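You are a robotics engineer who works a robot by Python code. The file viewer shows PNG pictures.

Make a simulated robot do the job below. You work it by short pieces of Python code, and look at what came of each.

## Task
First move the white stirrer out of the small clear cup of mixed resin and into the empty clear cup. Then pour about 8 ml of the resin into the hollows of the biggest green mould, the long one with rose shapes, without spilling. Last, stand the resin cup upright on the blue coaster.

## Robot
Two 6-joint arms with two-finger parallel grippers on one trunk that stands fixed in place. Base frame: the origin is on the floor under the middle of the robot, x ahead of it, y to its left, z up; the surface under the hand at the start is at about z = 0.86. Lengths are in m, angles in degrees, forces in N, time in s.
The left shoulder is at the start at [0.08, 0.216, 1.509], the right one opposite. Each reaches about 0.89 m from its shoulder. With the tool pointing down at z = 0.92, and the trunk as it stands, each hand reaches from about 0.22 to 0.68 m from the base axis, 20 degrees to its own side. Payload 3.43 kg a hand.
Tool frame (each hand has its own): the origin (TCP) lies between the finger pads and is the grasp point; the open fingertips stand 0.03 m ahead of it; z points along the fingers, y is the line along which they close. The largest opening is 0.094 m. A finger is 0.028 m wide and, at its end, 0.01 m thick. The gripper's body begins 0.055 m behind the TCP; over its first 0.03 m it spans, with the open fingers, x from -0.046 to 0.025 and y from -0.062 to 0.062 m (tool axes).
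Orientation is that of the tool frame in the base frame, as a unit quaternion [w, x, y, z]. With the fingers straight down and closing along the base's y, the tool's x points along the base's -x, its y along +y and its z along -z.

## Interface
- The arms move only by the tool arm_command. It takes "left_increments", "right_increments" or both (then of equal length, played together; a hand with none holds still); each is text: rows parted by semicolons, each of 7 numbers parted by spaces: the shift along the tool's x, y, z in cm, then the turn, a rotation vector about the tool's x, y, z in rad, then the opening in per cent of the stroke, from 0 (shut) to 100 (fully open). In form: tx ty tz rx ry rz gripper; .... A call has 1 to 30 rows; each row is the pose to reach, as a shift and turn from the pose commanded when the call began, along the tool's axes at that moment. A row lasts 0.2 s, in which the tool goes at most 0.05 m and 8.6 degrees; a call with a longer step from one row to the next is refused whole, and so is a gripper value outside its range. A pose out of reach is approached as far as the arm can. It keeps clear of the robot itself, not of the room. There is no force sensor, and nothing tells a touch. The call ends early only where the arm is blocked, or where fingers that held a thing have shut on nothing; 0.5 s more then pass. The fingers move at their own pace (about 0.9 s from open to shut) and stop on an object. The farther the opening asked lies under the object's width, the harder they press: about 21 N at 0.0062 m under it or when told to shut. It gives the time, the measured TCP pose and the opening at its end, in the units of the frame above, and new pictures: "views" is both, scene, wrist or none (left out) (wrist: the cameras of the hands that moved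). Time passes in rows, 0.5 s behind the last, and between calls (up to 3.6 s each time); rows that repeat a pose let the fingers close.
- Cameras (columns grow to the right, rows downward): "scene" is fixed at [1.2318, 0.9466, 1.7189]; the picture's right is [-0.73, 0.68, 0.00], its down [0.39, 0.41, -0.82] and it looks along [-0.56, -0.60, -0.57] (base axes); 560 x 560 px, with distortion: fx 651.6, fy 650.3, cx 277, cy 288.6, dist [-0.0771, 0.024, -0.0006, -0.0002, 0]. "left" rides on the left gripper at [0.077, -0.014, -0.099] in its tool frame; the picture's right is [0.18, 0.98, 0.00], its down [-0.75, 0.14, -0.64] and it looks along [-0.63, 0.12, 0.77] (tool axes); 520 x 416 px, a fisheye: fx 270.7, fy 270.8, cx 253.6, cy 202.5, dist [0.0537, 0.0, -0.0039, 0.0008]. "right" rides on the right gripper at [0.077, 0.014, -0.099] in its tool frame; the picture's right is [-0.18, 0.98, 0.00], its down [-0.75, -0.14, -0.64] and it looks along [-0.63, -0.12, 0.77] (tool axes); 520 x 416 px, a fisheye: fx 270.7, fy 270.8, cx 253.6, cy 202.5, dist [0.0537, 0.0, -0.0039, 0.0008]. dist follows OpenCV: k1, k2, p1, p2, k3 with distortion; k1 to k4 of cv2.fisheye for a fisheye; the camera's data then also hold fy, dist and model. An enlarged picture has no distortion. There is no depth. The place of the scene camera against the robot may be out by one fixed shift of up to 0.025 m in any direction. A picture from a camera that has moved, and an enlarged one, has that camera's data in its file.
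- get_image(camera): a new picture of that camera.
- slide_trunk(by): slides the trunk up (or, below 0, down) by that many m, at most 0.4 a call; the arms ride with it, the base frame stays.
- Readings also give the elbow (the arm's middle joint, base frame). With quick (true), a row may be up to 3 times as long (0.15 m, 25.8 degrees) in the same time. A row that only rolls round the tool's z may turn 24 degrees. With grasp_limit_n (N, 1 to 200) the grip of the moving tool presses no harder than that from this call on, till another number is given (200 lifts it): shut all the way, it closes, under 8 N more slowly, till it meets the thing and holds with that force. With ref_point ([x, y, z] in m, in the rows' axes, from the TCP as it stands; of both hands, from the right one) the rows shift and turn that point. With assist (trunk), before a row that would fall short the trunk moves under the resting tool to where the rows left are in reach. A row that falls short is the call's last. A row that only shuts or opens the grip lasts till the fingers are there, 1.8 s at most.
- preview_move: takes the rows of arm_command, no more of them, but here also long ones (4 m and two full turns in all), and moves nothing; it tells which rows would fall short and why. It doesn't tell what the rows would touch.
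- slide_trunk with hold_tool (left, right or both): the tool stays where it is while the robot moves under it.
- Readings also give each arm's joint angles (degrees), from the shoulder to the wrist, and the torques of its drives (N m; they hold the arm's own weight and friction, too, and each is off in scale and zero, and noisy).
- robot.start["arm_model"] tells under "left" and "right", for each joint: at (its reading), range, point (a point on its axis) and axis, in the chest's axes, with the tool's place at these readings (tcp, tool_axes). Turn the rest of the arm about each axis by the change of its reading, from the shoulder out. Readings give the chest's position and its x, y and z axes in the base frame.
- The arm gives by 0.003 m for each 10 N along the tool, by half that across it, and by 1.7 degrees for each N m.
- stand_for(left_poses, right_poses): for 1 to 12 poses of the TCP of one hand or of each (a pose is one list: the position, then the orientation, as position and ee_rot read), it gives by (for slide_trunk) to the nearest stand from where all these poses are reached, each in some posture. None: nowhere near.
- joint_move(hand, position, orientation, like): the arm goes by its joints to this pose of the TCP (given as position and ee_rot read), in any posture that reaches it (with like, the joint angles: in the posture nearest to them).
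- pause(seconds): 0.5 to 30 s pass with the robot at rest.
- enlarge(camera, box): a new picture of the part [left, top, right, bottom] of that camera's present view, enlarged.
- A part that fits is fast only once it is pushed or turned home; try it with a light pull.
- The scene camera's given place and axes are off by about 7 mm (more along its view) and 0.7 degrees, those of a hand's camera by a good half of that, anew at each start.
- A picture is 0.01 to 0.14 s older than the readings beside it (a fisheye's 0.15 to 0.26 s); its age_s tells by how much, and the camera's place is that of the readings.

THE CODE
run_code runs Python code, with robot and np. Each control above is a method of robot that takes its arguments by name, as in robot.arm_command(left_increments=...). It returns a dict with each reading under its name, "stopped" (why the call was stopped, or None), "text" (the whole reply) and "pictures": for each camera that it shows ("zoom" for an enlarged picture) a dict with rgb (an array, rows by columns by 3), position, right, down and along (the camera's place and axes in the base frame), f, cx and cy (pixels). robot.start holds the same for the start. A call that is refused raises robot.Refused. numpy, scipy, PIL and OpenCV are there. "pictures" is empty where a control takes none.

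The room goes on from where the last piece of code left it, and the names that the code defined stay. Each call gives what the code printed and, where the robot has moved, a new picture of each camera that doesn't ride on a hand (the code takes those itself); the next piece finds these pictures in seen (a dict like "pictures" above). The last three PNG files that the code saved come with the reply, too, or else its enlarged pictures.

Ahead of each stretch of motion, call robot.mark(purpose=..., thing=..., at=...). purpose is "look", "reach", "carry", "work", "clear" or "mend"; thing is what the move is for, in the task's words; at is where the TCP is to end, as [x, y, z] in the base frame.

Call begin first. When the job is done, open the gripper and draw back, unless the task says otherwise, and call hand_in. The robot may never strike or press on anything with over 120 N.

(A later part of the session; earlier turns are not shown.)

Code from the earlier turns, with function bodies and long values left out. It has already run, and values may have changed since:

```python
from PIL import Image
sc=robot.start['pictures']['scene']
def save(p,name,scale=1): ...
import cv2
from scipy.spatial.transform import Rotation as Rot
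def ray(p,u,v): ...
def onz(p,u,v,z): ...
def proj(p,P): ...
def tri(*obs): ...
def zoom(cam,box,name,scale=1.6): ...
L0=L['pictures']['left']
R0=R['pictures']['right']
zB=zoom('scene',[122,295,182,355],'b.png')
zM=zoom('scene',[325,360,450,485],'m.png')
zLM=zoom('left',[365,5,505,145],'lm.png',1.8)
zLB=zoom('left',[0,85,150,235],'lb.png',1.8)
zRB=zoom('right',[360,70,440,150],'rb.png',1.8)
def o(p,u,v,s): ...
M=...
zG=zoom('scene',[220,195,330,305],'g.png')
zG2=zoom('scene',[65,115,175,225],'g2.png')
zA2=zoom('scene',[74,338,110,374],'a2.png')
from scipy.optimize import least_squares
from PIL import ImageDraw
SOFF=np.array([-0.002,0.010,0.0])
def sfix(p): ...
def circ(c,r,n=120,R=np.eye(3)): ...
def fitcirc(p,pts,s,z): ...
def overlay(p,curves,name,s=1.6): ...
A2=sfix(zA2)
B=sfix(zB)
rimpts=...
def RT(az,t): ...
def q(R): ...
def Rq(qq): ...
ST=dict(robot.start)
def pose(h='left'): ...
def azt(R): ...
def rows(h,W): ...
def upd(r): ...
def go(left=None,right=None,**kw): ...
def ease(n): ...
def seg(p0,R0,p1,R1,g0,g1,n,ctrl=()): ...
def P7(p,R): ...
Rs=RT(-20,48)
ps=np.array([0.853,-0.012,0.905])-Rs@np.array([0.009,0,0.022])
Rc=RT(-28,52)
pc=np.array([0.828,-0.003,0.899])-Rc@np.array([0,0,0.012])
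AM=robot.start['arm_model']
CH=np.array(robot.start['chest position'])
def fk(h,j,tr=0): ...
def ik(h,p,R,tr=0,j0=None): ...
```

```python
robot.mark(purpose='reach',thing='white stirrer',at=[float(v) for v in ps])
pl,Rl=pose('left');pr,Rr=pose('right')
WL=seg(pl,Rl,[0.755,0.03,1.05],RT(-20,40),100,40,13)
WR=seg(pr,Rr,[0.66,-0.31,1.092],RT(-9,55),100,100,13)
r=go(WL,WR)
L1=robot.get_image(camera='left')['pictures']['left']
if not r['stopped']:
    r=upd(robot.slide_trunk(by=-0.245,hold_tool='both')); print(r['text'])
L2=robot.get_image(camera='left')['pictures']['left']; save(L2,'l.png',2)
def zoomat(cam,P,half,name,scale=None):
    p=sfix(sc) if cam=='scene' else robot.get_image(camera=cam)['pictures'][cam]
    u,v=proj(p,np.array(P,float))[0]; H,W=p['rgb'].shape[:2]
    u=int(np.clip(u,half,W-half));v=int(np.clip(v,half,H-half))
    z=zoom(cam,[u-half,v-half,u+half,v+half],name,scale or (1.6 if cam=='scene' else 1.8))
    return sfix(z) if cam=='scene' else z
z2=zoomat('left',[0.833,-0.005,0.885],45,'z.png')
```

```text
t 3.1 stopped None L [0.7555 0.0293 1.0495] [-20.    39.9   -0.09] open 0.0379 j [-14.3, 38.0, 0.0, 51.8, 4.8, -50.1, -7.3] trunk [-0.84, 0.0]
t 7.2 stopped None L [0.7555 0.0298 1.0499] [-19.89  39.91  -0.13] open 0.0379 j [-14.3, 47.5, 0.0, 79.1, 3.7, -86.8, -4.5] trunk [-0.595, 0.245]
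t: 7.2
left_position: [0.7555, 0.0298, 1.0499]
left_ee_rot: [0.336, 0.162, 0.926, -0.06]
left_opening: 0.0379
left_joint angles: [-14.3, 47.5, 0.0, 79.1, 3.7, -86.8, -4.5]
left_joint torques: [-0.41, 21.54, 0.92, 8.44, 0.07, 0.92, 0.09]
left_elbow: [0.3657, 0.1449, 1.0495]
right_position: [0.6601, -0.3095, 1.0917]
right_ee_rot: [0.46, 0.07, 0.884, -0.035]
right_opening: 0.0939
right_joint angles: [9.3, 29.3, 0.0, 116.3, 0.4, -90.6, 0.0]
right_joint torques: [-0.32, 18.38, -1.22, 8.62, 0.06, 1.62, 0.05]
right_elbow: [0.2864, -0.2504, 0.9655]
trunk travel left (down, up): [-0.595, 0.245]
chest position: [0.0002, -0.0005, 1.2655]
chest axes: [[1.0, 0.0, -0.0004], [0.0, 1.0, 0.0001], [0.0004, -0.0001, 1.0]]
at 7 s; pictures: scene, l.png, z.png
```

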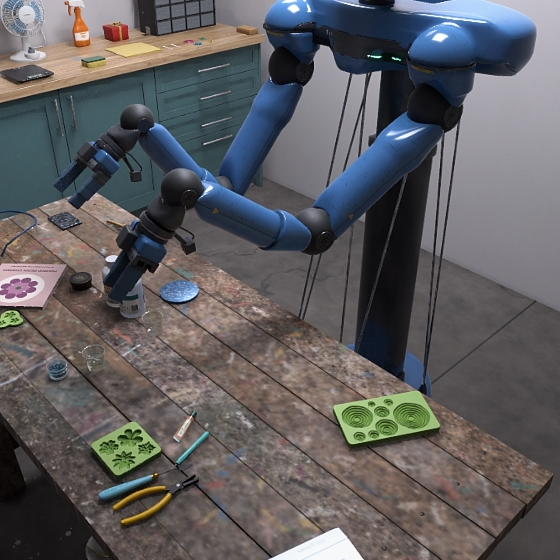

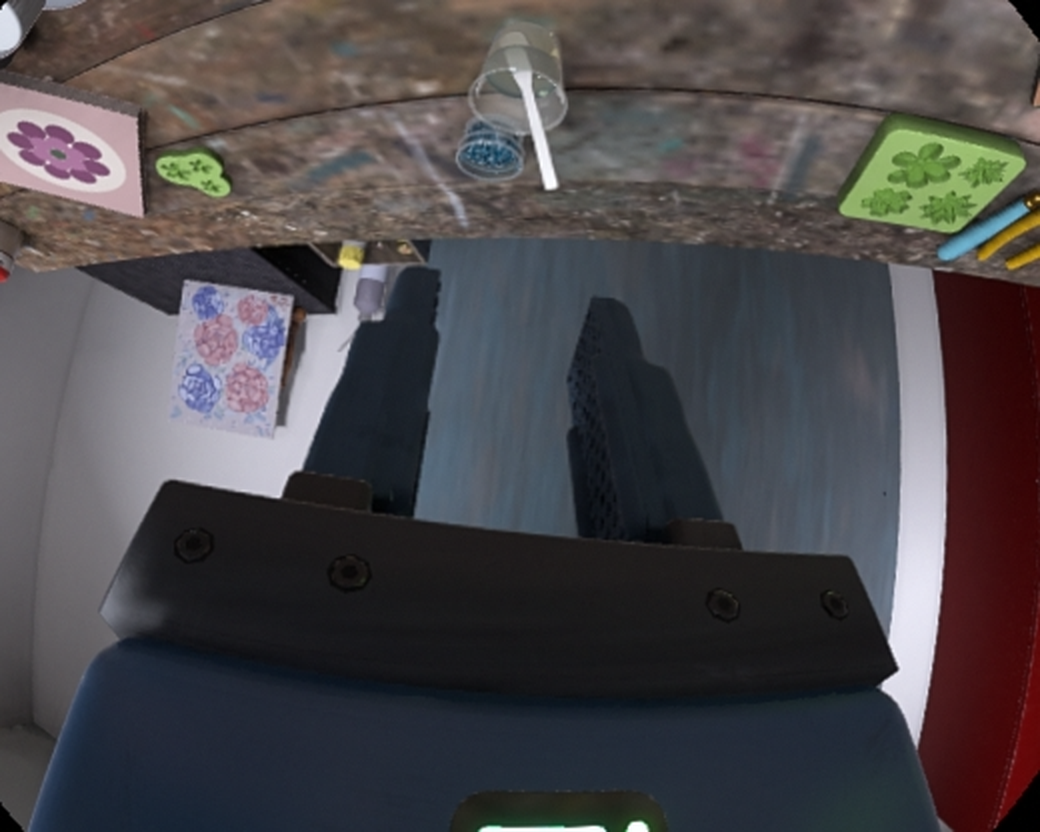

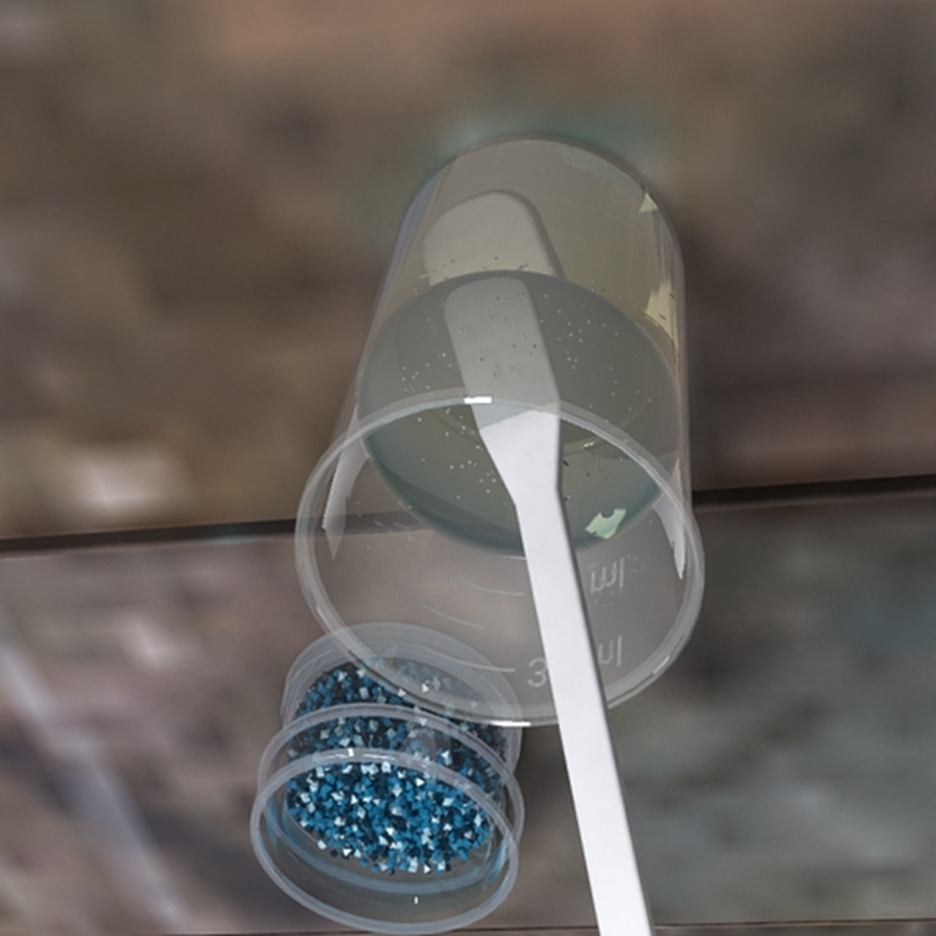

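```python
z3=zoom('left',[222,30,302,110],'z.png',1.8)
print('top',tri(o(L2,551,189,2),o(A2,113,346,1.6)))
print('entry',tri(o(z2,520,418,1.8),o(A2,548,535,1.6)))
print('rim',fitcirc(z2,[(296,545),(330,452),(410,400),(490,389),(590,412),(675,485),(705,570),(680,660),(620,708),(510,728),(400,690),(325,625)],1.8,0.899))
def plane(p,a,b,s):
    o1,d1=ray(*o(p,*a,s));_,d2=ray(*o(p,*b,s));n=np.cross(d1,d2);n/=np.linalg.norm(n);return n,n@o1
n1,c1=plane(z2,(539,500),(626,935),1.8);n2,c2=plane(A2,(116,347),(450,502),1.6)
d=np.cross(n1,n2);d/=np.linalg.norm(d);d*=np.sign(d[2]);print(d,np.degrees(np.arctan2(d[1],d[0])),np.degrees(np.arcsin(d[2])))
for z in (0.861,0.879,0.9,0.92): print(np.linalg.solve([n1,n2,[0,0,1]],[c1,c2,z]))
print('glitter',fitcirc(z2,[(251,830),(290,768),(365,750),(460,780),(518,860),(480,920),(400,933),(300,900)],1.8,0.884))
```

```text
top (array([0.8627, 0.0119, 0.9252]), [0.002340718456113747, 0.002340718456113741])
entry (array([0.8269, 0.    , 0.8786]), [0.0011027518972309253, 0.0011027518972310621])
rim (array([0.8262, 0.0012, 0.0235]), np.float64(0.0006424625048140377))
[0.5684 0.2275 0.7907] 21.81712081515688 52.24678222006598
[ 0.8148 -0.0038  0.861 ]
[0.8278 0.0014 0.879 ]
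[0.8429 0.0075 0.9   ]
[0.8573 0.0132 0.92  ]
glitter (array([ 0.8918, -0.0303,  0.0202]), np.float64(0.0004926618156045649))
at 7 s; pictures: z.png
```

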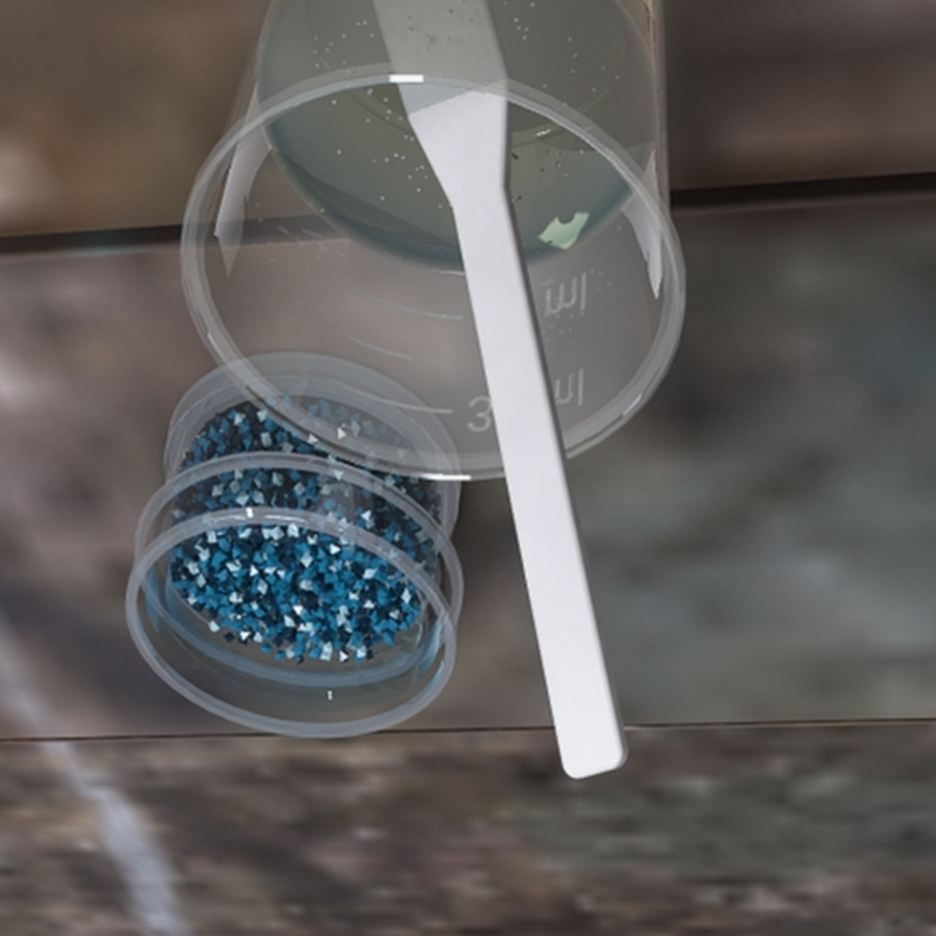

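```python
def line(a,b,n=25): return np.linspace(np.array(a,float),np.array(b,float),n)
def fingers(h='left',w=0.014):
    p,R=pose(h);g=ST[h+'_opening']/2;out=[]
    for s in (-1,1):
        for yy in (g,):
            c=np.vstack([line([w,s*yy,0],[w,s*yy,.03],12),line([w,s*yy,.03],[-w,s*yy,.03],12),line([-w,s*yy,.03],[-w,s*yy,0],12),line([w,s*yy,.03],[w,s*(yy+.01),.03],5)])
            out.append((p+c@R.T,'red'))
    return out
p,R=pose()
zf=zoomat('left',p+R@[0,0,0.02],80,'f1.png');overlay(zf,fingers(),'f1.png',1.8)
zs=zoomat('scene',p,35,'f2.png');overlay(zs,fingers(),'f2.png',1.6)
print('top',tri(o(z3,598,774,1.8),o(A2,113,346,1.6)))
def sd(az,el): az,el=np.radians([az,el]); return np.array([np.cos(el)*np.cos(az),np.cos(el)*np.sin(az),np.sin(el)])
for tr in (-0.245,-0.295):
  for t in (48,54):
    for phi in (0,8):
        Rg=Rot.from_rotvec(sd(20,50)*np.radians(-phi)).as_matrix()@RT(20,t)
        pg=np.array([0.855,0.011,0.916])-Rg@[0,0,0.02]
        print(tr,t,phi,ik('left',pg,Rg,tr,ST['left_joint angles']),pg+Rg@[0.077,-0.014,-0.099])
```

```text
top (array([0.8629, 0.0128, 0.9256]), [0.0025851107642039794, 0.0025851107642040987])
-0.245 48 0 (array([-22.3,  67.2,  -0. ,  12.5, -41.1, -44.5,  61.4]), 0.0056, array([0.402, 0.084, 1.157])) [ 0.7283 -0.05    0.9384]
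-0.245 48 8 (array([-20.9,  62.5,  -0. ,  22.6, -31.9, -45.5,  51.5]), 0.0, array([0.396 , 0.0956, 1.129 ])) [ 0.7219 -0.0342  0.9389]
-0.245 54 0 (array([-23.3,  65.8,   0. ,  12.5, -50. , -43. ,  68.9]), 0.004, array([0.3972, 0.0796, 1.1484])) [ 0.7268 -0.0506  0.9237]
-0.245 54 8 (array([-21.8,  57.5,   0. ,  29.7, -38.2, -44.1,  55.8]), 0.0, array([0.382 , 0.0956, 1.0997])) [ 0.7207 -0.0358  0.9242]
-0.295 48 0 (array([-22.9,  71.7,  -0. ,  12.5, -39.5, -51.6,  58.6]), 0.0011, array([0.4074, 0.078 , 1.1348])) [ 0.7283 -0.05    0.9384]
-0.295 48 8 (array([-20.9,  59.9,  -0. ,  37. , -27.1, -55.7,  44. ]), 0.0, array([0.39  , 0.0979, 1.0638])) [ 0.7219 -0.0342  0.9389]
-0.295 54 0 (array([-23.9,  65.2,   0. ,  23.1, -44.5, -53.1,  60.1]), 0.0, array([0.3947, 0.0768, 1.095 ])) [ 0.7268 -0.0506  0.9237]
-0.295 54 8 (array([-21.8,  56. ,   0. ,  41.7, -32.8, -52.6,  47.6]), 0.0, array([0.3779, 0.0973, 1.0414])) [ 0.7207 -0.0358  0.9242]
at 7 s; pictures: f1.png, f2.png
```

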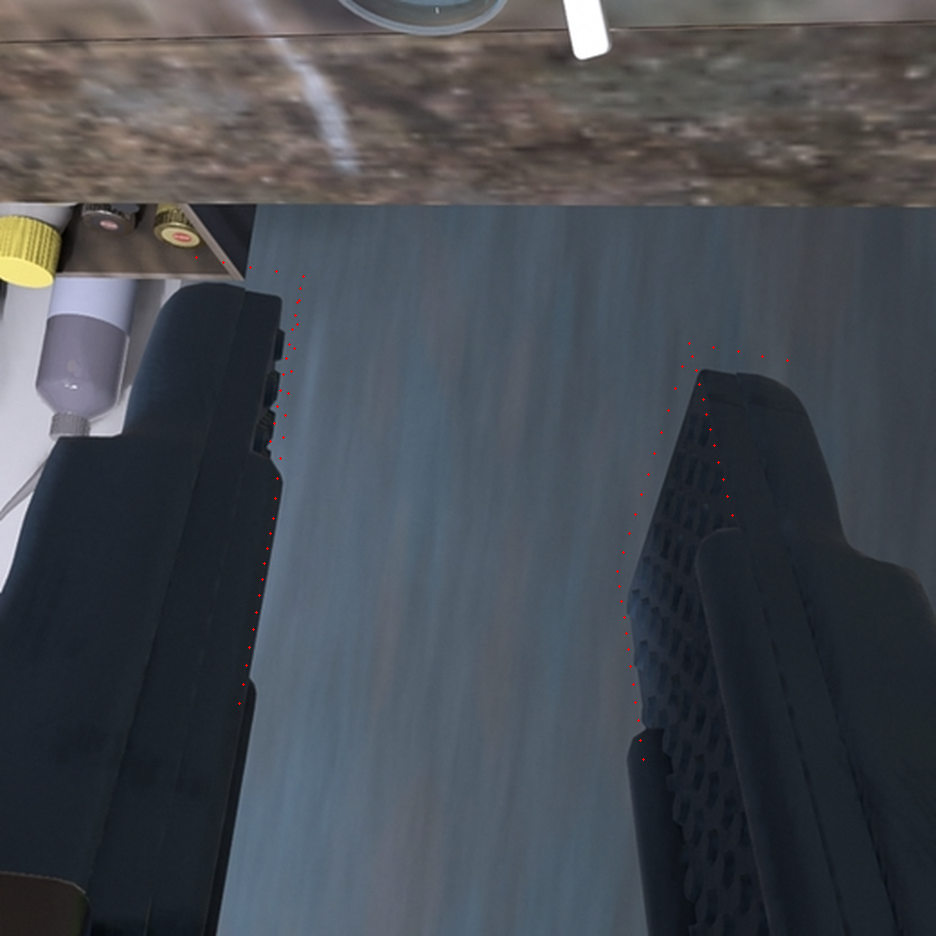

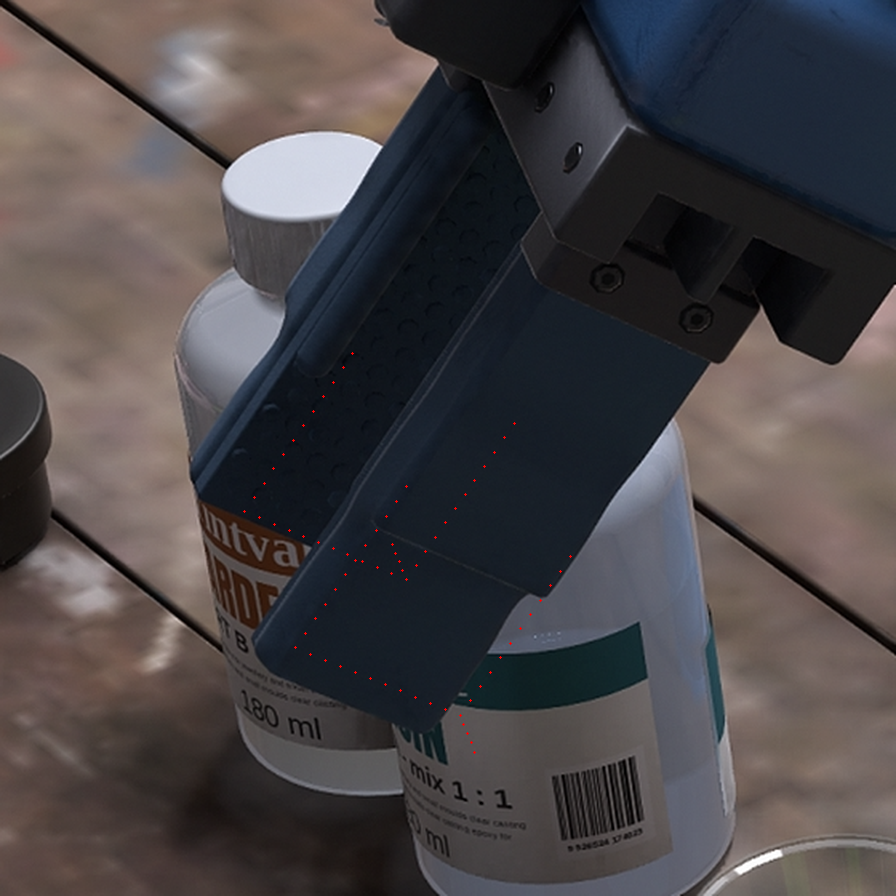

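```python
POSE2=pose(); OPEN2=ST['left_opening']
tiles=[robot.enlarge(camera='scene',box=b)['pictures']['zoom'] for b in ([0,190,180,370],[0,300,180,480],[140,260,320,440],[130,380,310,560],[280,330,460,510],[370,380,550,560])]
L2t=[robot.enlarge(camera='left',box=b)['pictures']['zoom'] for b in ([60,0,190,130],[190,0,320,130],[320,0,450,130])]
res=0.0007; gx=np.arange(0.40,0.98,res); gy=np.arange(-0.55,0.70,res)
GX,GY=np.meshgrid(gx,gy,indexing='ij')
def projn(p,P):
    P=np.atleast_2d(P)-np.array(p['position']); x,y,z=P@np.array(p['right']),P@np.array(p['down']),P@np.array(p['along'])
    m=p.get('model'); zz=np.where(z>1e-3,z,1e-3); x=x/zz;y=y/zz
    if m=='fisheye':
        r=np.hypot(x,y)+1e-12;th=np.arctan(r);k=p['dist'];s=th*(1+k[0]*th**2+k[1]*th**4+k[2]*th**6+k[3]*th**8)/r;x=x*s;y=y*s
    elif m=='radial':
        k=p['dist'];r2=x*x+y*y;s=1+k[0]*r2+k[1]*r2**2;x,y=x*s+2*k[2]*x*y+k[3]*(r2+2*x*x),y*s+k[2]*(r2+2*y*y)+2*k[3]*x*y
    return np.stack([x*p['f']+p['cx'],y*p.get('fy',p['f'])+p['cy']],1)
def ortho(p,z=0.859):
    uv=projn(p,np.stack([GX.ravel(),GY.ravel(),np.full(GX.size,z)],1)).reshape(*GX.shape,2).astype(np.float32)
    im=np.asarray(p['rgb']).astype(np.float32);H,W=im.shape[:2]
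    ok=(uv[...,0]>2)&(uv[...,0]<W-3)&(uv[...,1]>2)&(uv[...,1]<H-3)
    g=np.log(cv2.remap(im,np.clip(uv[...,0],-5,2000),np.clip(uv[...,1],-5,2000),cv2.INTER_LINEAR)+20)
    return cv2.GaussianBlur(g,(0,0),2)-cv2.GaussianBlur(g,(0,0),12),ok
OT=[(t,*ortho(sfix(t))) for t in tiles]
hands=[('left',L0),('left',zLM),('left',zLB),('right',R0),('right',zRB)]+[('left',t) for t in L2t]
MT=[];h=32;sr=20
for hn,hp in hands:
    g,ok=ortho(hp);cnt=0
    for i in range(h+sr,len(gx)-h-sr,36):
        for j in range(h+sr,len(gy)-h-sr,36):
            if not ok[i-h:i+h,j-h:j+h].all(): continue
            for t,gt,okt in OT:
                if not okt[i-h-sr:i+h+sr,j-h-sr:j+h+sr].all(): continue
                c=cv2.matchTemplate(gt[i-h-sr:i+h+sr,j-h-sr:j+h+sr],g[i-h:i+h,j-h:j+h],cv2.TM_CCOEFF_NORMED)
                a,b=np.unravel_index(c.argmax(),c.shape)
                if c.max()>0.85 and 2<a<2*sr-2 and 2<b<2*sr-2 and max(c[a-3,b],c[a+3,b],c[a,b-3],c[a,b+3])<c.max()-0.03 and g[i-h:i+h,j-h:j+h].std()<0.16:
                    da=(c[a-1,b]-c[a+1,b])/(2*(c[a-1,b]+c[a+1,b]-2*c[a,b]));db=(c[a,b-1]-c[a,b+1])/(2*(c[a,b-1]+c[a,b+1]-2*c[a,b]))
                    MT.append((hn,hp,projn(hp,[gx[i],gy[j],.859])[0],t,projn(sfix(t),[gx[i]+(a+da-sr)*res,gy[j]+(b+db-sr)*res,.859])[0]));cnt+=1;break
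    print(hn,cnt)
```

```text
left 114
left 7
left 37
right 81
right 3
left 11
left 4
left 12
at 7 s; pictures: 042_zoom.png, 043_zoom.png, 044_zoom.png
```

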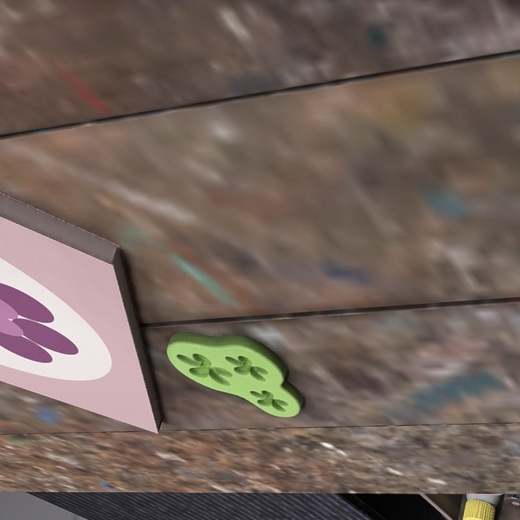

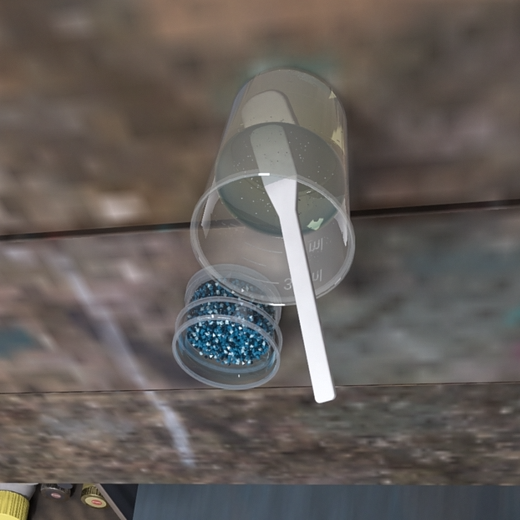

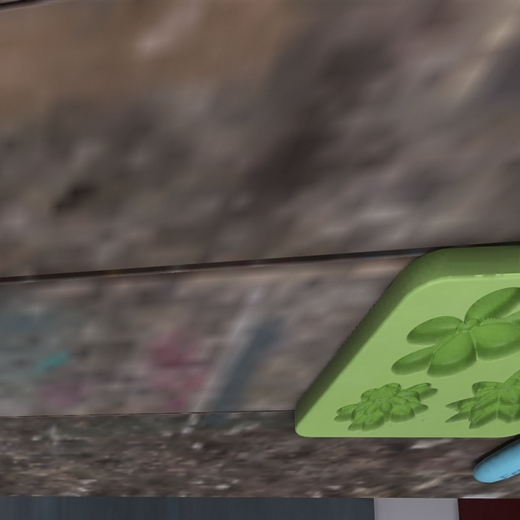

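```python
def cor(p,x):
    A=np.stack([p['right'],p['down'],p['along']],1); qd=dict(p); qd['position']=np.array(p['position'])+A@x[:3]
    A2_=A@Rot.from_rotvec(x[3:6]).as_matrix(); qd['right'],qd['down'],qd['along']=A2_.T; return qd
def raw(p):
    q_=dict(p);q_['position']=np.array(sc['position']);return q_
P0L=(np.array(robot.start['left_position']),Rq(robot.start['left_ee_rot']));P0R=(np.array(robot.start['right_position']),Rq(robot.start['right_ee_rot']))
FT=[('scene',zG,1.6,(236,695),P0L,-1,-1,.0939),('scene',zG,1.6,(326,652),P0L,1,-1,.0939),('scene',zG2,1.6,(294,747),P0R,-1,-1,.0939),('scene',zG2,1.6,(380,716),P0R,1,-1,.0939),('scene',raw(zs),1.6,(199,497),POSE2,-1,-1,OPEN2),
('left',zf,1.8,(281,296),POSE2,1,-1,OPEN2),('left',zf,1.8,(700,371),POSE2,1,1,OPEN2),('left',zf,1.8,(628,602),POSE2,-1,1,OPEN2),('left',L0,2,(332,257),P0L,1,-1,.0939),('left',L0,2,(690,317),P0L,1,1,.0939),('right',R0,2,(348,321),P0R,1,-1,.0939),('right',R0,2,(676,268),P0R,1,1,.0939)]
def camray(p,uv):
    o_,d=ray(p,*uv);A=np.stack([p['right'],p['down'],p['along']],1);return o_,A,np.linalg.solve(A,d)
def prep(MT):
    a=[camray(m[1],m[2]) for m in MT];b=[camray(m[3],m[4]) for m in MT]
    return [np.array([v[k] for v in a]) for k in range(3)],[np.array([v[k] for v in b]) for k in range(3)],np.array([m[0]=='left' for m in MT])
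def hit(D,x,z):
    O=D[0]+D[1]@x[:3];d=np.einsum('nij,nj->ni',D[1],D[2]@Rot.from_rotvec(x[3:6]).as_matrix().T);return (O+d*((z-O[:,2])/d[:,2])[:,None])[:,:2]
IDX={'scene':slice(0,6),'left':slice(6,12),'right':slice(12,18)}
XT=[(('left',z3,598,774,1.8),('scene',zA2,113,346,1.6))]
def solve():
    DH,DS,isl=prep(MT)
    def parts(x):
        a=np.where(isl[:,None],hit(DH,x[6:12],x[18]),hit(DH,x[12:18],x[18]))-hit(DS,x[:6],x[18])
        b=[]
        for c,p,s,uv,(pp,RR),sx,sy,g in FT:
            X=pp+RR@[sx*x[19],sy*(g/2+x[20]),0.03];o_,d=ray(*o(cor(p,x[IDX[c]]),*uv,s));b.append(np.cross(X-o_,d))
        e=[np.array(tri(*[o(cor(p,x[IDX[c]]),u,v,s) for c,p,u,v,s in T])[1]) for T in XT]
        return a,np.array(b),np.concatenate(e)
    def f(x):
        a,b,e=parts(x)
        return np.r_[a.ravel()/0.0015,b.ravel()/0.0006,e/0.0004,x[:3]/0.015,x[3:6]/0.01,x[6:9]/0.003,x[9:12]/0.006,x[12:15]/0.003,x[15:18]/0.006,(x[19]-0.013)/0.002,x[20]/0.001]
    x0=np.zeros(21);x0[18]=.859;x0[19]=.013
    r=least_squares(f,x0,loss='soft_l1',x_scale=0.005);r=least_squares(f,r.x,loss='cauchy',f_scale=1.5,x_scale=0.005);a,b,e=parts(r.x)
    print(r.x,'\nmedian',np.median(np.linalg.norm(a,axis=1)),'tips',np.linalg.norm(b,axis=1),e);return r.x
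XC=solve()
def C(cam,p): return cor(raw(p) if cam=='scene' else p,XC[IDX[cam]])
def measure():
    ZT=XC[18]
    print('top',tri(o(C('left',z3),598,774,1.8),o(C('scene',zA2),113,346,1.6)))
    for dz in (0.038,0.04,0.042,0.044):
        print(dz,'resin',fitcirc(C('left',z2),[(296,545),(330,452),(410,400),(490,389),(590,412),(675,485),(705,570),(680,660),(620,708),(510,728),(400,690),(325,625)],1.8,ZT+dz)[0],fitcirc(C('scene',zA2),rimpts,1.6,ZT+dz)[0],
        'empty',fitcirc(C('scene',zB),[(296,345),(330,282),(400,243),(480,230),(560,245),(618,308),(590,366),(520,408),(430,424),(340,403)],1.6,ZT+dz)[0],fitcirc(C('right',zRB),[(268,595),(300,485),(380,400),(490,361),(570,388),(609,465),(575,565),(480,655),(385,684),(305,660)],1.8,ZT+dz)[0])
    print('ebase',fitcirc(C('scene',zB),[(400,508),(450,483),(510,474),(570,490),(602,535),(575,582),(520,607),(460,614),(405,600),(382,570)],1.6,ZT+.0005)[0],fitcirc(C('right',zRB),[(208,480),(235,405),(300,350),(360,338),(424,410),(400,480),(340,530),(285,549)],1.8,ZT+.0005)[0])
    for dz in (0.018,0.02,0.022):print('liq',dz,fitcirc(C('scene',zA2),[(330,478),(440,405),(570,378),(680,400),(748,490),(715,570),(620,638),(460,668),(340,640),(295,560)],1.6,ZT+dz)[0],fitcirc(C('left',z2),[(357,400),(400,308),(505,270),(610,305),(680,420),(640,510),(500,550),(400,500)],1.8,ZT+dz)[0])
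    n1,c1=plane(C('left',z3),(481,210),(597,765),1.8);n2,c2=plane(C('scene',zA2),(116,347),(450,502),1.6)
    d=np.cross(n1,n2);d/=np.linalg.norm(d);d*=np.sign(d[2]);print(d,np.degrees(np.arctan2(d[1],d[0])),np.degrees(np.arcsin(d[2])))
    for z in (ZT+.002,ZT+.02,ZT+.042,0.92): print(np.linalg.solve([n1,n2,[0,0,1]],[c1,c2,z]))
    for k,(a,b) in M.items(): print(k,tri(o(C('left',zLM),*a,1.8),o(C('scene',zM),*b,1.6)))
measure()
```

```text
[ 0.0145  0.014  -0.0031  0.0077 -0.      0.0016  0.0003 -0.0031  0.0032
  0.0017 -0.0015 -0.0007 -0.0036  0.0015 -0.0113  0.0094  0.0054 -0.0056
  0.8597  0.0138  0.001 ] 
median 0.0003906587486137345 tips [0.0013 0.0006 0.0005 0.0004 0.001  0.0009 0.0005 0.0002 0.0003 0.0009
 0.0004 0.    ] [0.0007 0.0007]
top (array([0.8579, 0.0142, 0.9249]), [0.0007012596371236638, 0.0007012596371238455])
0.038 resin [0.8255 0.001  0.0231] [ 0.8227 -0.0005  0.0229] empty [ 0.6724 -0.0169  0.0227] [ 0.6751 -0.0136  0.0227]
0.04 resin [0.8234 0.0016 0.0229] [0.8237 0.0019 0.0228] empty [ 0.6737 -0.0145  0.0226] [ 0.6742 -0.0147  0.0225]
0.042 resin [0.8212 0.0023 0.0226] [0.8247 0.0042 0.0228] empty [ 0.6751 -0.0121  0.0226] [ 0.6733 -0.0158  0.0224]
0.044 resin [0.8191 0.0029 0.0223] [0.8257 0.0066 0.0227] empty [ 0.6765 -0.0096  0.0225] [ 0.6724 -0.0169  0.0222]
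ebase [ 0.6731 -0.015   0.0162] [ 0.6744 -0.0144  0.0159]
liq 0.018 [ 0.8224 -0.0008  0.0181] [0.8255 0.0003 0.0183]
liq 0.02 [0.8233 0.0015 0.0181] [0.8236 0.0009 0.0181]
liq 0.022 [0.8243 0.0038 0.0181] [0.8217 0.0015 0.0179]
[0.5707 0.2362 0.7865] 22.48714626736978 51.85682544384475
[ 0.8115 -0.004   0.8617]
[0.8246 0.0014 0.8797]
[0.8405 0.008  0.9017]
[0.8538 0.0135 0.92  ]
big (array([0.4854, 0.5184, 0.8649]), [0.00022255978314734566, 0.00022255978314737678])
big2 (array([0.5571, 0.4529, 0.8644]), [0.00010270350484234217, 0.00010270350484245276])
mid (array([0.5399, 0.5057, 0.8652]), [2.610785397065718e-06, 2.61078539701515e-06])
c1 (array([0.4246, 0.4881, 0.8737]), [0.0005071737003889826, 0.0005071737003891189])
c2 (array([0.468 , 0.5693, 0.8708]), [0.0002971654365518997, 0.0002971654365517929])
c3 (array([0.6162, 0.4873, 0.8709]), [0.0003620279158194972, 0.00036202791581955274])
c4 (array([0.5693, 0.4041, 0.872 ]), [0.00015422848810333237, 0.00015422848810345134])
at 7 s; pictures: none, as the robot has not moved
```

```python
ZT=XC[18]
def sfix(p): return C('scene',p)
def zoomat(cam,P,half,name,scale=None):
    p=C(cam,sc if cam=='scene' else robot.get_image(camera=cam)['pictures'][cam])
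    u,v=projn(p,np.array(P,float))[0]; H,W=p['rgb'].shape[:2]
    u=int(np.clip(u,half,W-half));v=int(np.clip(v,half,H-half))
    z=zoom(cam,[u-half,v-half,u+half,v+half],name,scale or (1.6 if cam=='scene' else 1.8))
    c=C(cam,z);c['raw']=z;return c
CUP=np.array([0.8235,0.0017,ZT]);ECUP=np.array([0.674,-0.0146,ZT]);TOP=np.array([0.858,0.0145,0.925]);D=sd(21,51.5)
Rg=Rot.from_rotvec(D*np.radians(-6)).as_matrix()@RT(20.5,52)
G=TOP-0.009*D; pg=G-Rg@[0,0,0.021]
print(pg,ik('left',pg,Rg,-0.243,ST['left_joint angles']),pg+Rg@[0.077,-0.014,-0.099])
pre=pg+[-0.012,-0.002,0.035]
p,R=pose()
W=seg(p,R,pre,Rg,40,28,11,ctrl=[pre+[-0.02,0,0.05]])
pv=robot.preview_move(left_increments=rows('left',W+[(pg,Rg,28)]));print(pv['text'])
if 'every row is in reach' in pv['text']:
    robot.mark(purpose='reach',thing='white stirrer',at=[float(v) for v in pg])
    go(W)
    a1=zoomat('left',CUP+[0.01,0,0.055],100,'l.png');overlay(a1,fingers()+[(circ(CUP+[0,0,.04],.0228),'cyan'),(line(TOP,TOP-.08*D),'red')],'l.png',1.8)
    b1=zoomat('scene',CUP+[0.01,0,0.055],35,'s.png');overlay(b1,fingers(),'s.png')
```

```text
[0.8366 0.0088 0.9308] (array([-22.2,  60. ,  -0. ,  25.7, -38.9, -46.3,  57.1]), 0.0, array([0.3877, 0.091 , 1.1166])) [ 0.7197 -0.0388  0.9316]
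every row is in reach
t 9.9 stopped None L [0.8249 0.0069 0.9632] [15.45 52.57 -3.8 ] open 0.028 j [-22.6, 53.6, 0.0, 44.6, -33.3, -56.2, 48.0] trunk [-0.595, 0.245]
at 10 s; pictures: scene, l.png, s.png
```

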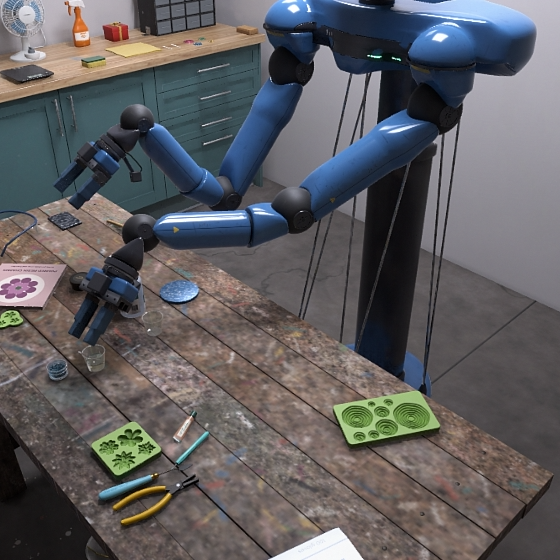

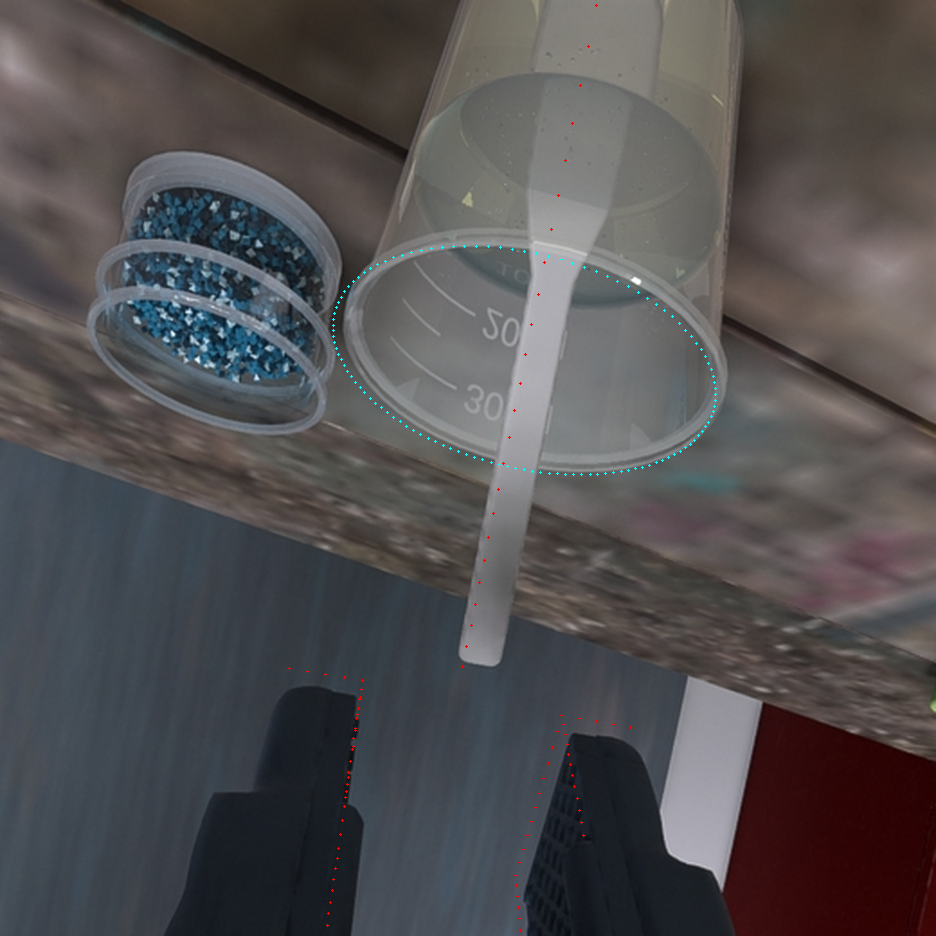

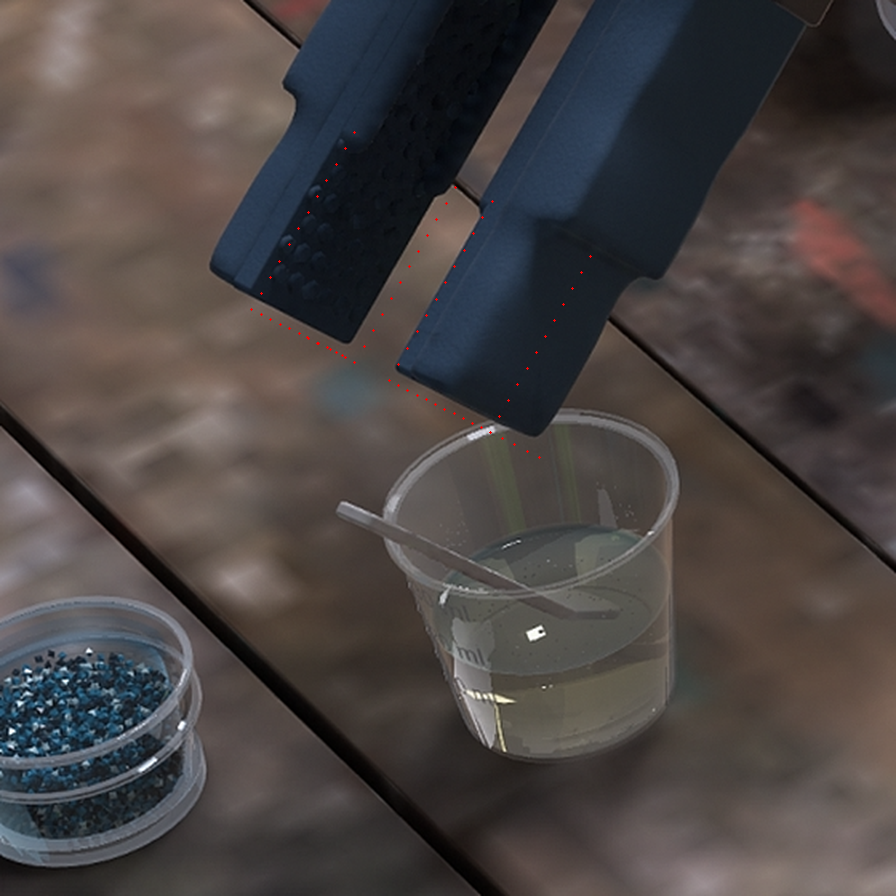

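```python
a1b=zoomat('left',CUP+[0,0,0.022],55,'l.png')
T1,e=tri(o(a1,480,664,1.8),o(C('left',z3),598,774,1.8),o(C('scene',zA2),113,346,1.6));print(T1,e)
n1,c1=plane(a1,(553,290),(481,660),1.8)
print('offsets',n1,[c1-n1@(TOP-s*D) for s in (0,0.03,0.06,0.08)])
rp=[(343,320),(375,262),(440,232),(500,228),(590,246),(670,292),(715,345),(728,390),(700,445),(600,472),(470,446),(380,385)]
for dz in (0.038,0.039,0.04,0.041):print(fitcirc(a1,rp,1.8,ZT+dz))
print(ST['left_position'],a1['raw']['position'], pose()[0]+pose()[1]@[0.077,-0.014,-0.099])
```

```text
[0.8573 0.0152 0.9249] [0.0017493514232517098, 0.0004913476071308038, 0.0015951019989689141]
offsets [ 0.36   -0.9327  0.0209] [np.float64(-0.002588703685845295), np.float64(-0.002062707672524089), np.float64(-0.0015367116592028829), np.float64(-0.0011860476503219863)]
(array([0.8242, 0.0033, 0.0235]), np.float64(0.0009220500000511056))
(array([0.8225, 0.0027, 0.0231]), np.float64(0.0009081662958107944))
(array([0.8207, 0.0021, 0.0228]), np.float64(0.0008942825915221608))
(array([0.819 , 0.0014, 0.0224]), np.float64(0.0008803988872386793))
[0.8249, 0.0069, 0.9632] [ 0.706  -0.0402  0.9671] [ 0.7078 -0.04    0.9633]
at 10 s; pictures: l.png
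```

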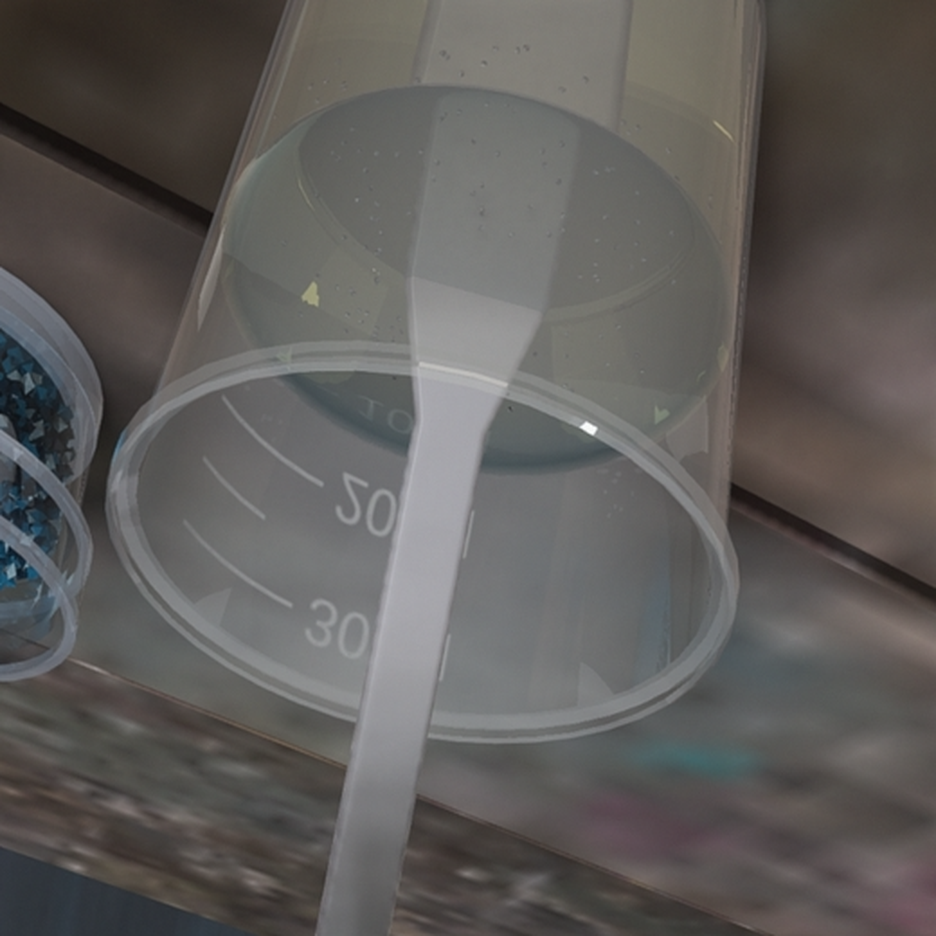

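```python
r=robot.get_image(camera='left');print(r.keys(),r['text'])
def camA(p): return np.stack([p['right'],p['down'],p['along']],1)
for pp,(P_,R_) in ((L0,P0L),(L2,POSE2),(r['pictures']['left'],pose())):
    print(R_.T@(pp['position']-P_),Rot.from_matrix(R_.T@camA(pp)).as_rotvec())
# graduation heights
def oncone(p,u,v,s,c,r0,r1,far=True,R=np.eye(3)):
    o_,d=ray(*o(p,u,v,s));ts=np.linspace(0.02,2,200000);P=(o_+ts[:,None]*d-c)@R
    ins=np.where((np.hypot(P[:,0],P[:,1])<r0+(r1-r0)*P[:,2]/.04))[0];return P[ins[-1] if far else ins[0]]
cc,_=fitcirc(a1b,[(106,505),(130,425),(230,360),(365,340),(520,368),(650,442),(722,520),(740,590),(690,690),(520,743),(330,716),(170,620)],1.8,ZT+0.04);print(cc,_)
c=np.array([cc[0],cc[1],ZT])
for n,uv in dict(m20=(321,484),m20b=(260,440),m25=(264,517),m30=(291,605),m30b=(230,565)).items(): print(n,oncone(a1b,*uv,1.8,c,.016,.0213))
for n,uv in dict(liq=(350,428),liq2=(540,472)).items(): print(n,oncone(a1b,*uv,1.8,c,.0153,.0206))
print('near',oncone(a1b,450,86,1.8,c,.0153,.0206,False))
```

```text
dict_keys(['stopped', 'text', 'taken', 'pictures']) taken
[ 0.0755 -0.0136 -0.0996] [-0.5797 -0.4802  1.3273]
[ 0.0762 -0.015  -0.1004] [-0.5791 -0.4805  1.3256]
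[ 0.075  -0.0139 -0.1027] [-0.5808 -0.4827  1.3248]
[0.8211 0.002  0.0231] 0.0009914866001521846
m20 [ 0.0191 -0.0028  0.0252]
m20b [ 0.0171 -0.009   0.0253]
m25 [ 0.0187 -0.007   0.0298]
m30 [ 0.0204 -0.0028  0.0345]
m30b [ 0.0185 -0.0089  0.0345]
liq [ 0.018  -0.0018  0.0208]
liq2 [0.0126 0.0129 0.0206]
near [-0.0149 -0.0101  0.0206]
at 10 s; pictures: none, as the robot has not moved
```

```python
CMD={'left':[np.array([0.8246,0.0069,0.9653]),Rot.from_matrix([Rg,pose()[1]]).mean().as_matrix()],'right':list(pose('right'))}
def rows(h,W):
    p0,R0=CMD[h]; out=[]
    for p,R,g in W:
        d=R0.T@(np.array(p)-p0)*100; r=Rot.from_matrix(R0.T@R).as_rotvec()
        out.append(' '.join(f'{v:.5f}' for v in [*d,*r])+f' {g:.2f}')
    return '; '.join(out)
def go(left,**kw):
    r=upd(robot.arm_command(left_increments=rows('left',left),**kw))
    if r['stopped']: CMD['left']=list(pose()); print(r['text'])
    else: CMD['left']=[np.array(left[-1][0],float),left[-1][1]]
    p,R=pose();print('  err',p-CMD['left'][0],np.degrees(Rot.from_matrix(R@CMD['left'][1].T).as_rotvec()));return r
TOP=np.array([0.8570,0.0163,0.9245]);D=sd(22,51.5)
G=TOP-0.009*D; pg=G-Rg@[0,0,0.021]
p,R=CMD['left']
robot.mark(purpose='reach',thing='white stirrer',at=[float(v) for v in pg])
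go(seg(p,R,pg,Rg,28,22,6))
a2=zoomat('left',CUP+[0.01,0,0.045],80,'l.png')
b2=zoomat('scene',CUP+[0.01,0,0.045],35,'s.png')
```

```text
t 11.4 stopped None L [0.8358 0.011  0.931 ] [15.45 52.42 -3.77] open 0.0214 j [-22.0, 58.2, 0.0, 29.4, -37.8, -47.3, 55.2] trunk [-0.595, 0.245]
  err [0.0002 0.0005 0.0007] [ 0.0034 -0.1787 -0.3335]
at 11 s; pictures: scene, l.png, s.png
```

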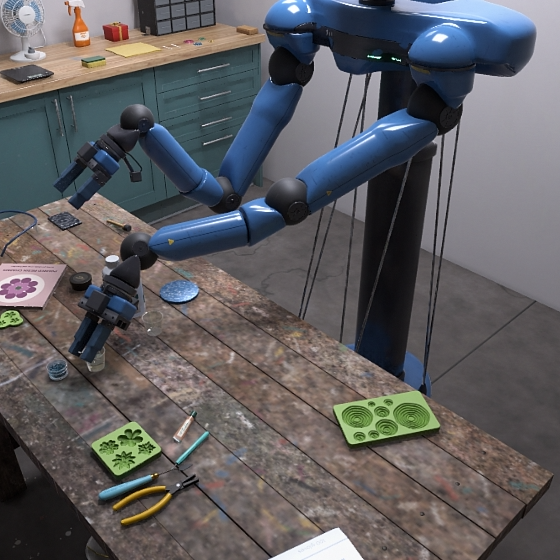

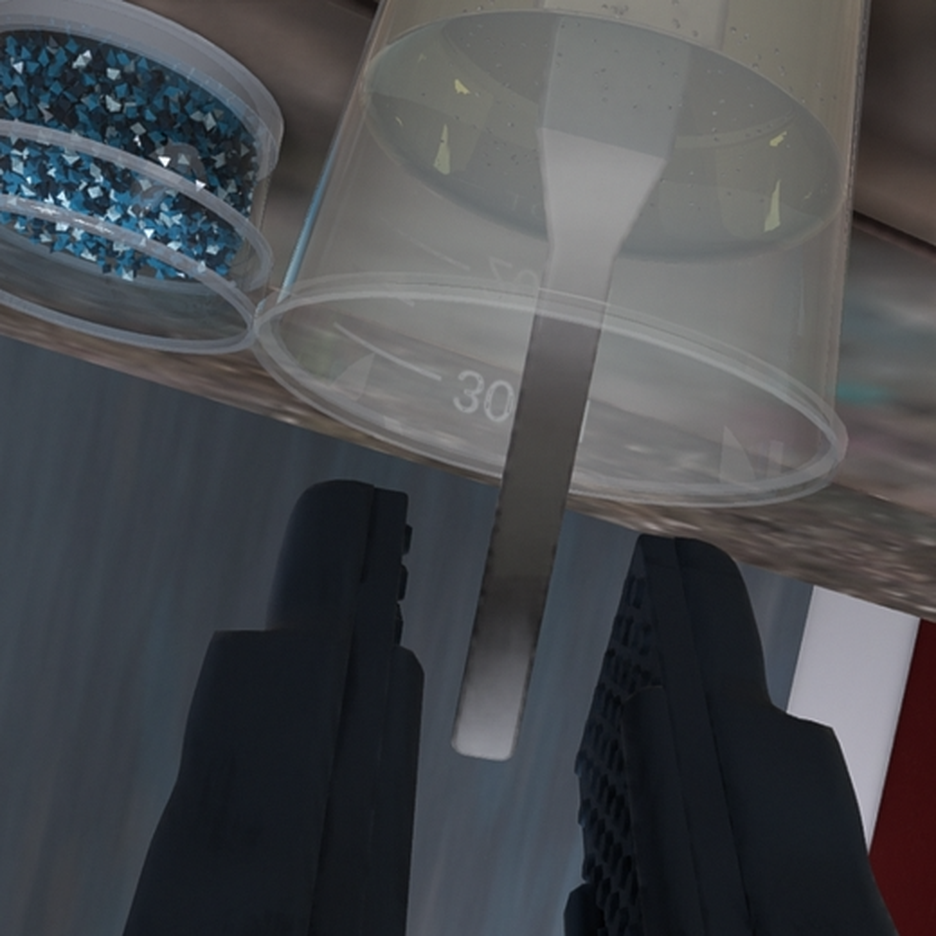

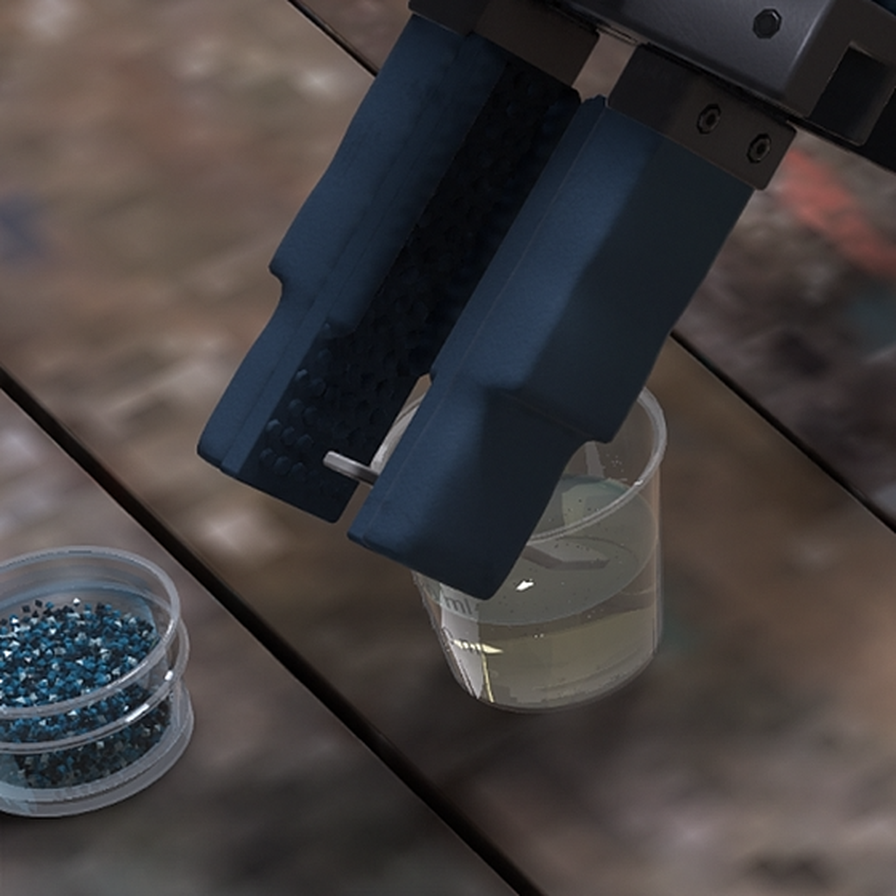

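```python
p,R=CMD['left']
go([(p,R,0)],grasp_limit_n=8)
a3=zoomat('left',CUP+[0.01,0,0.045],80,'l.png')
b3=zoomat('scene',CUP+[0.01,0,0.045],35,'s.png')
```

```text
t 13.4 stopped None L [0.8354 0.011  0.9308] [15.36 52.33 -3.71] open 0.0055 j [-22.0, 58.2, 0.0, 29.3, -37.7, -47.4, 55.2] trunk [-0.595, 0.245]
  err [-0.0002  0.0005  0.0005] [ 0.038  -0.0735 -0.4317]
at 15 s; pictures: scene, l.png, s.png
```

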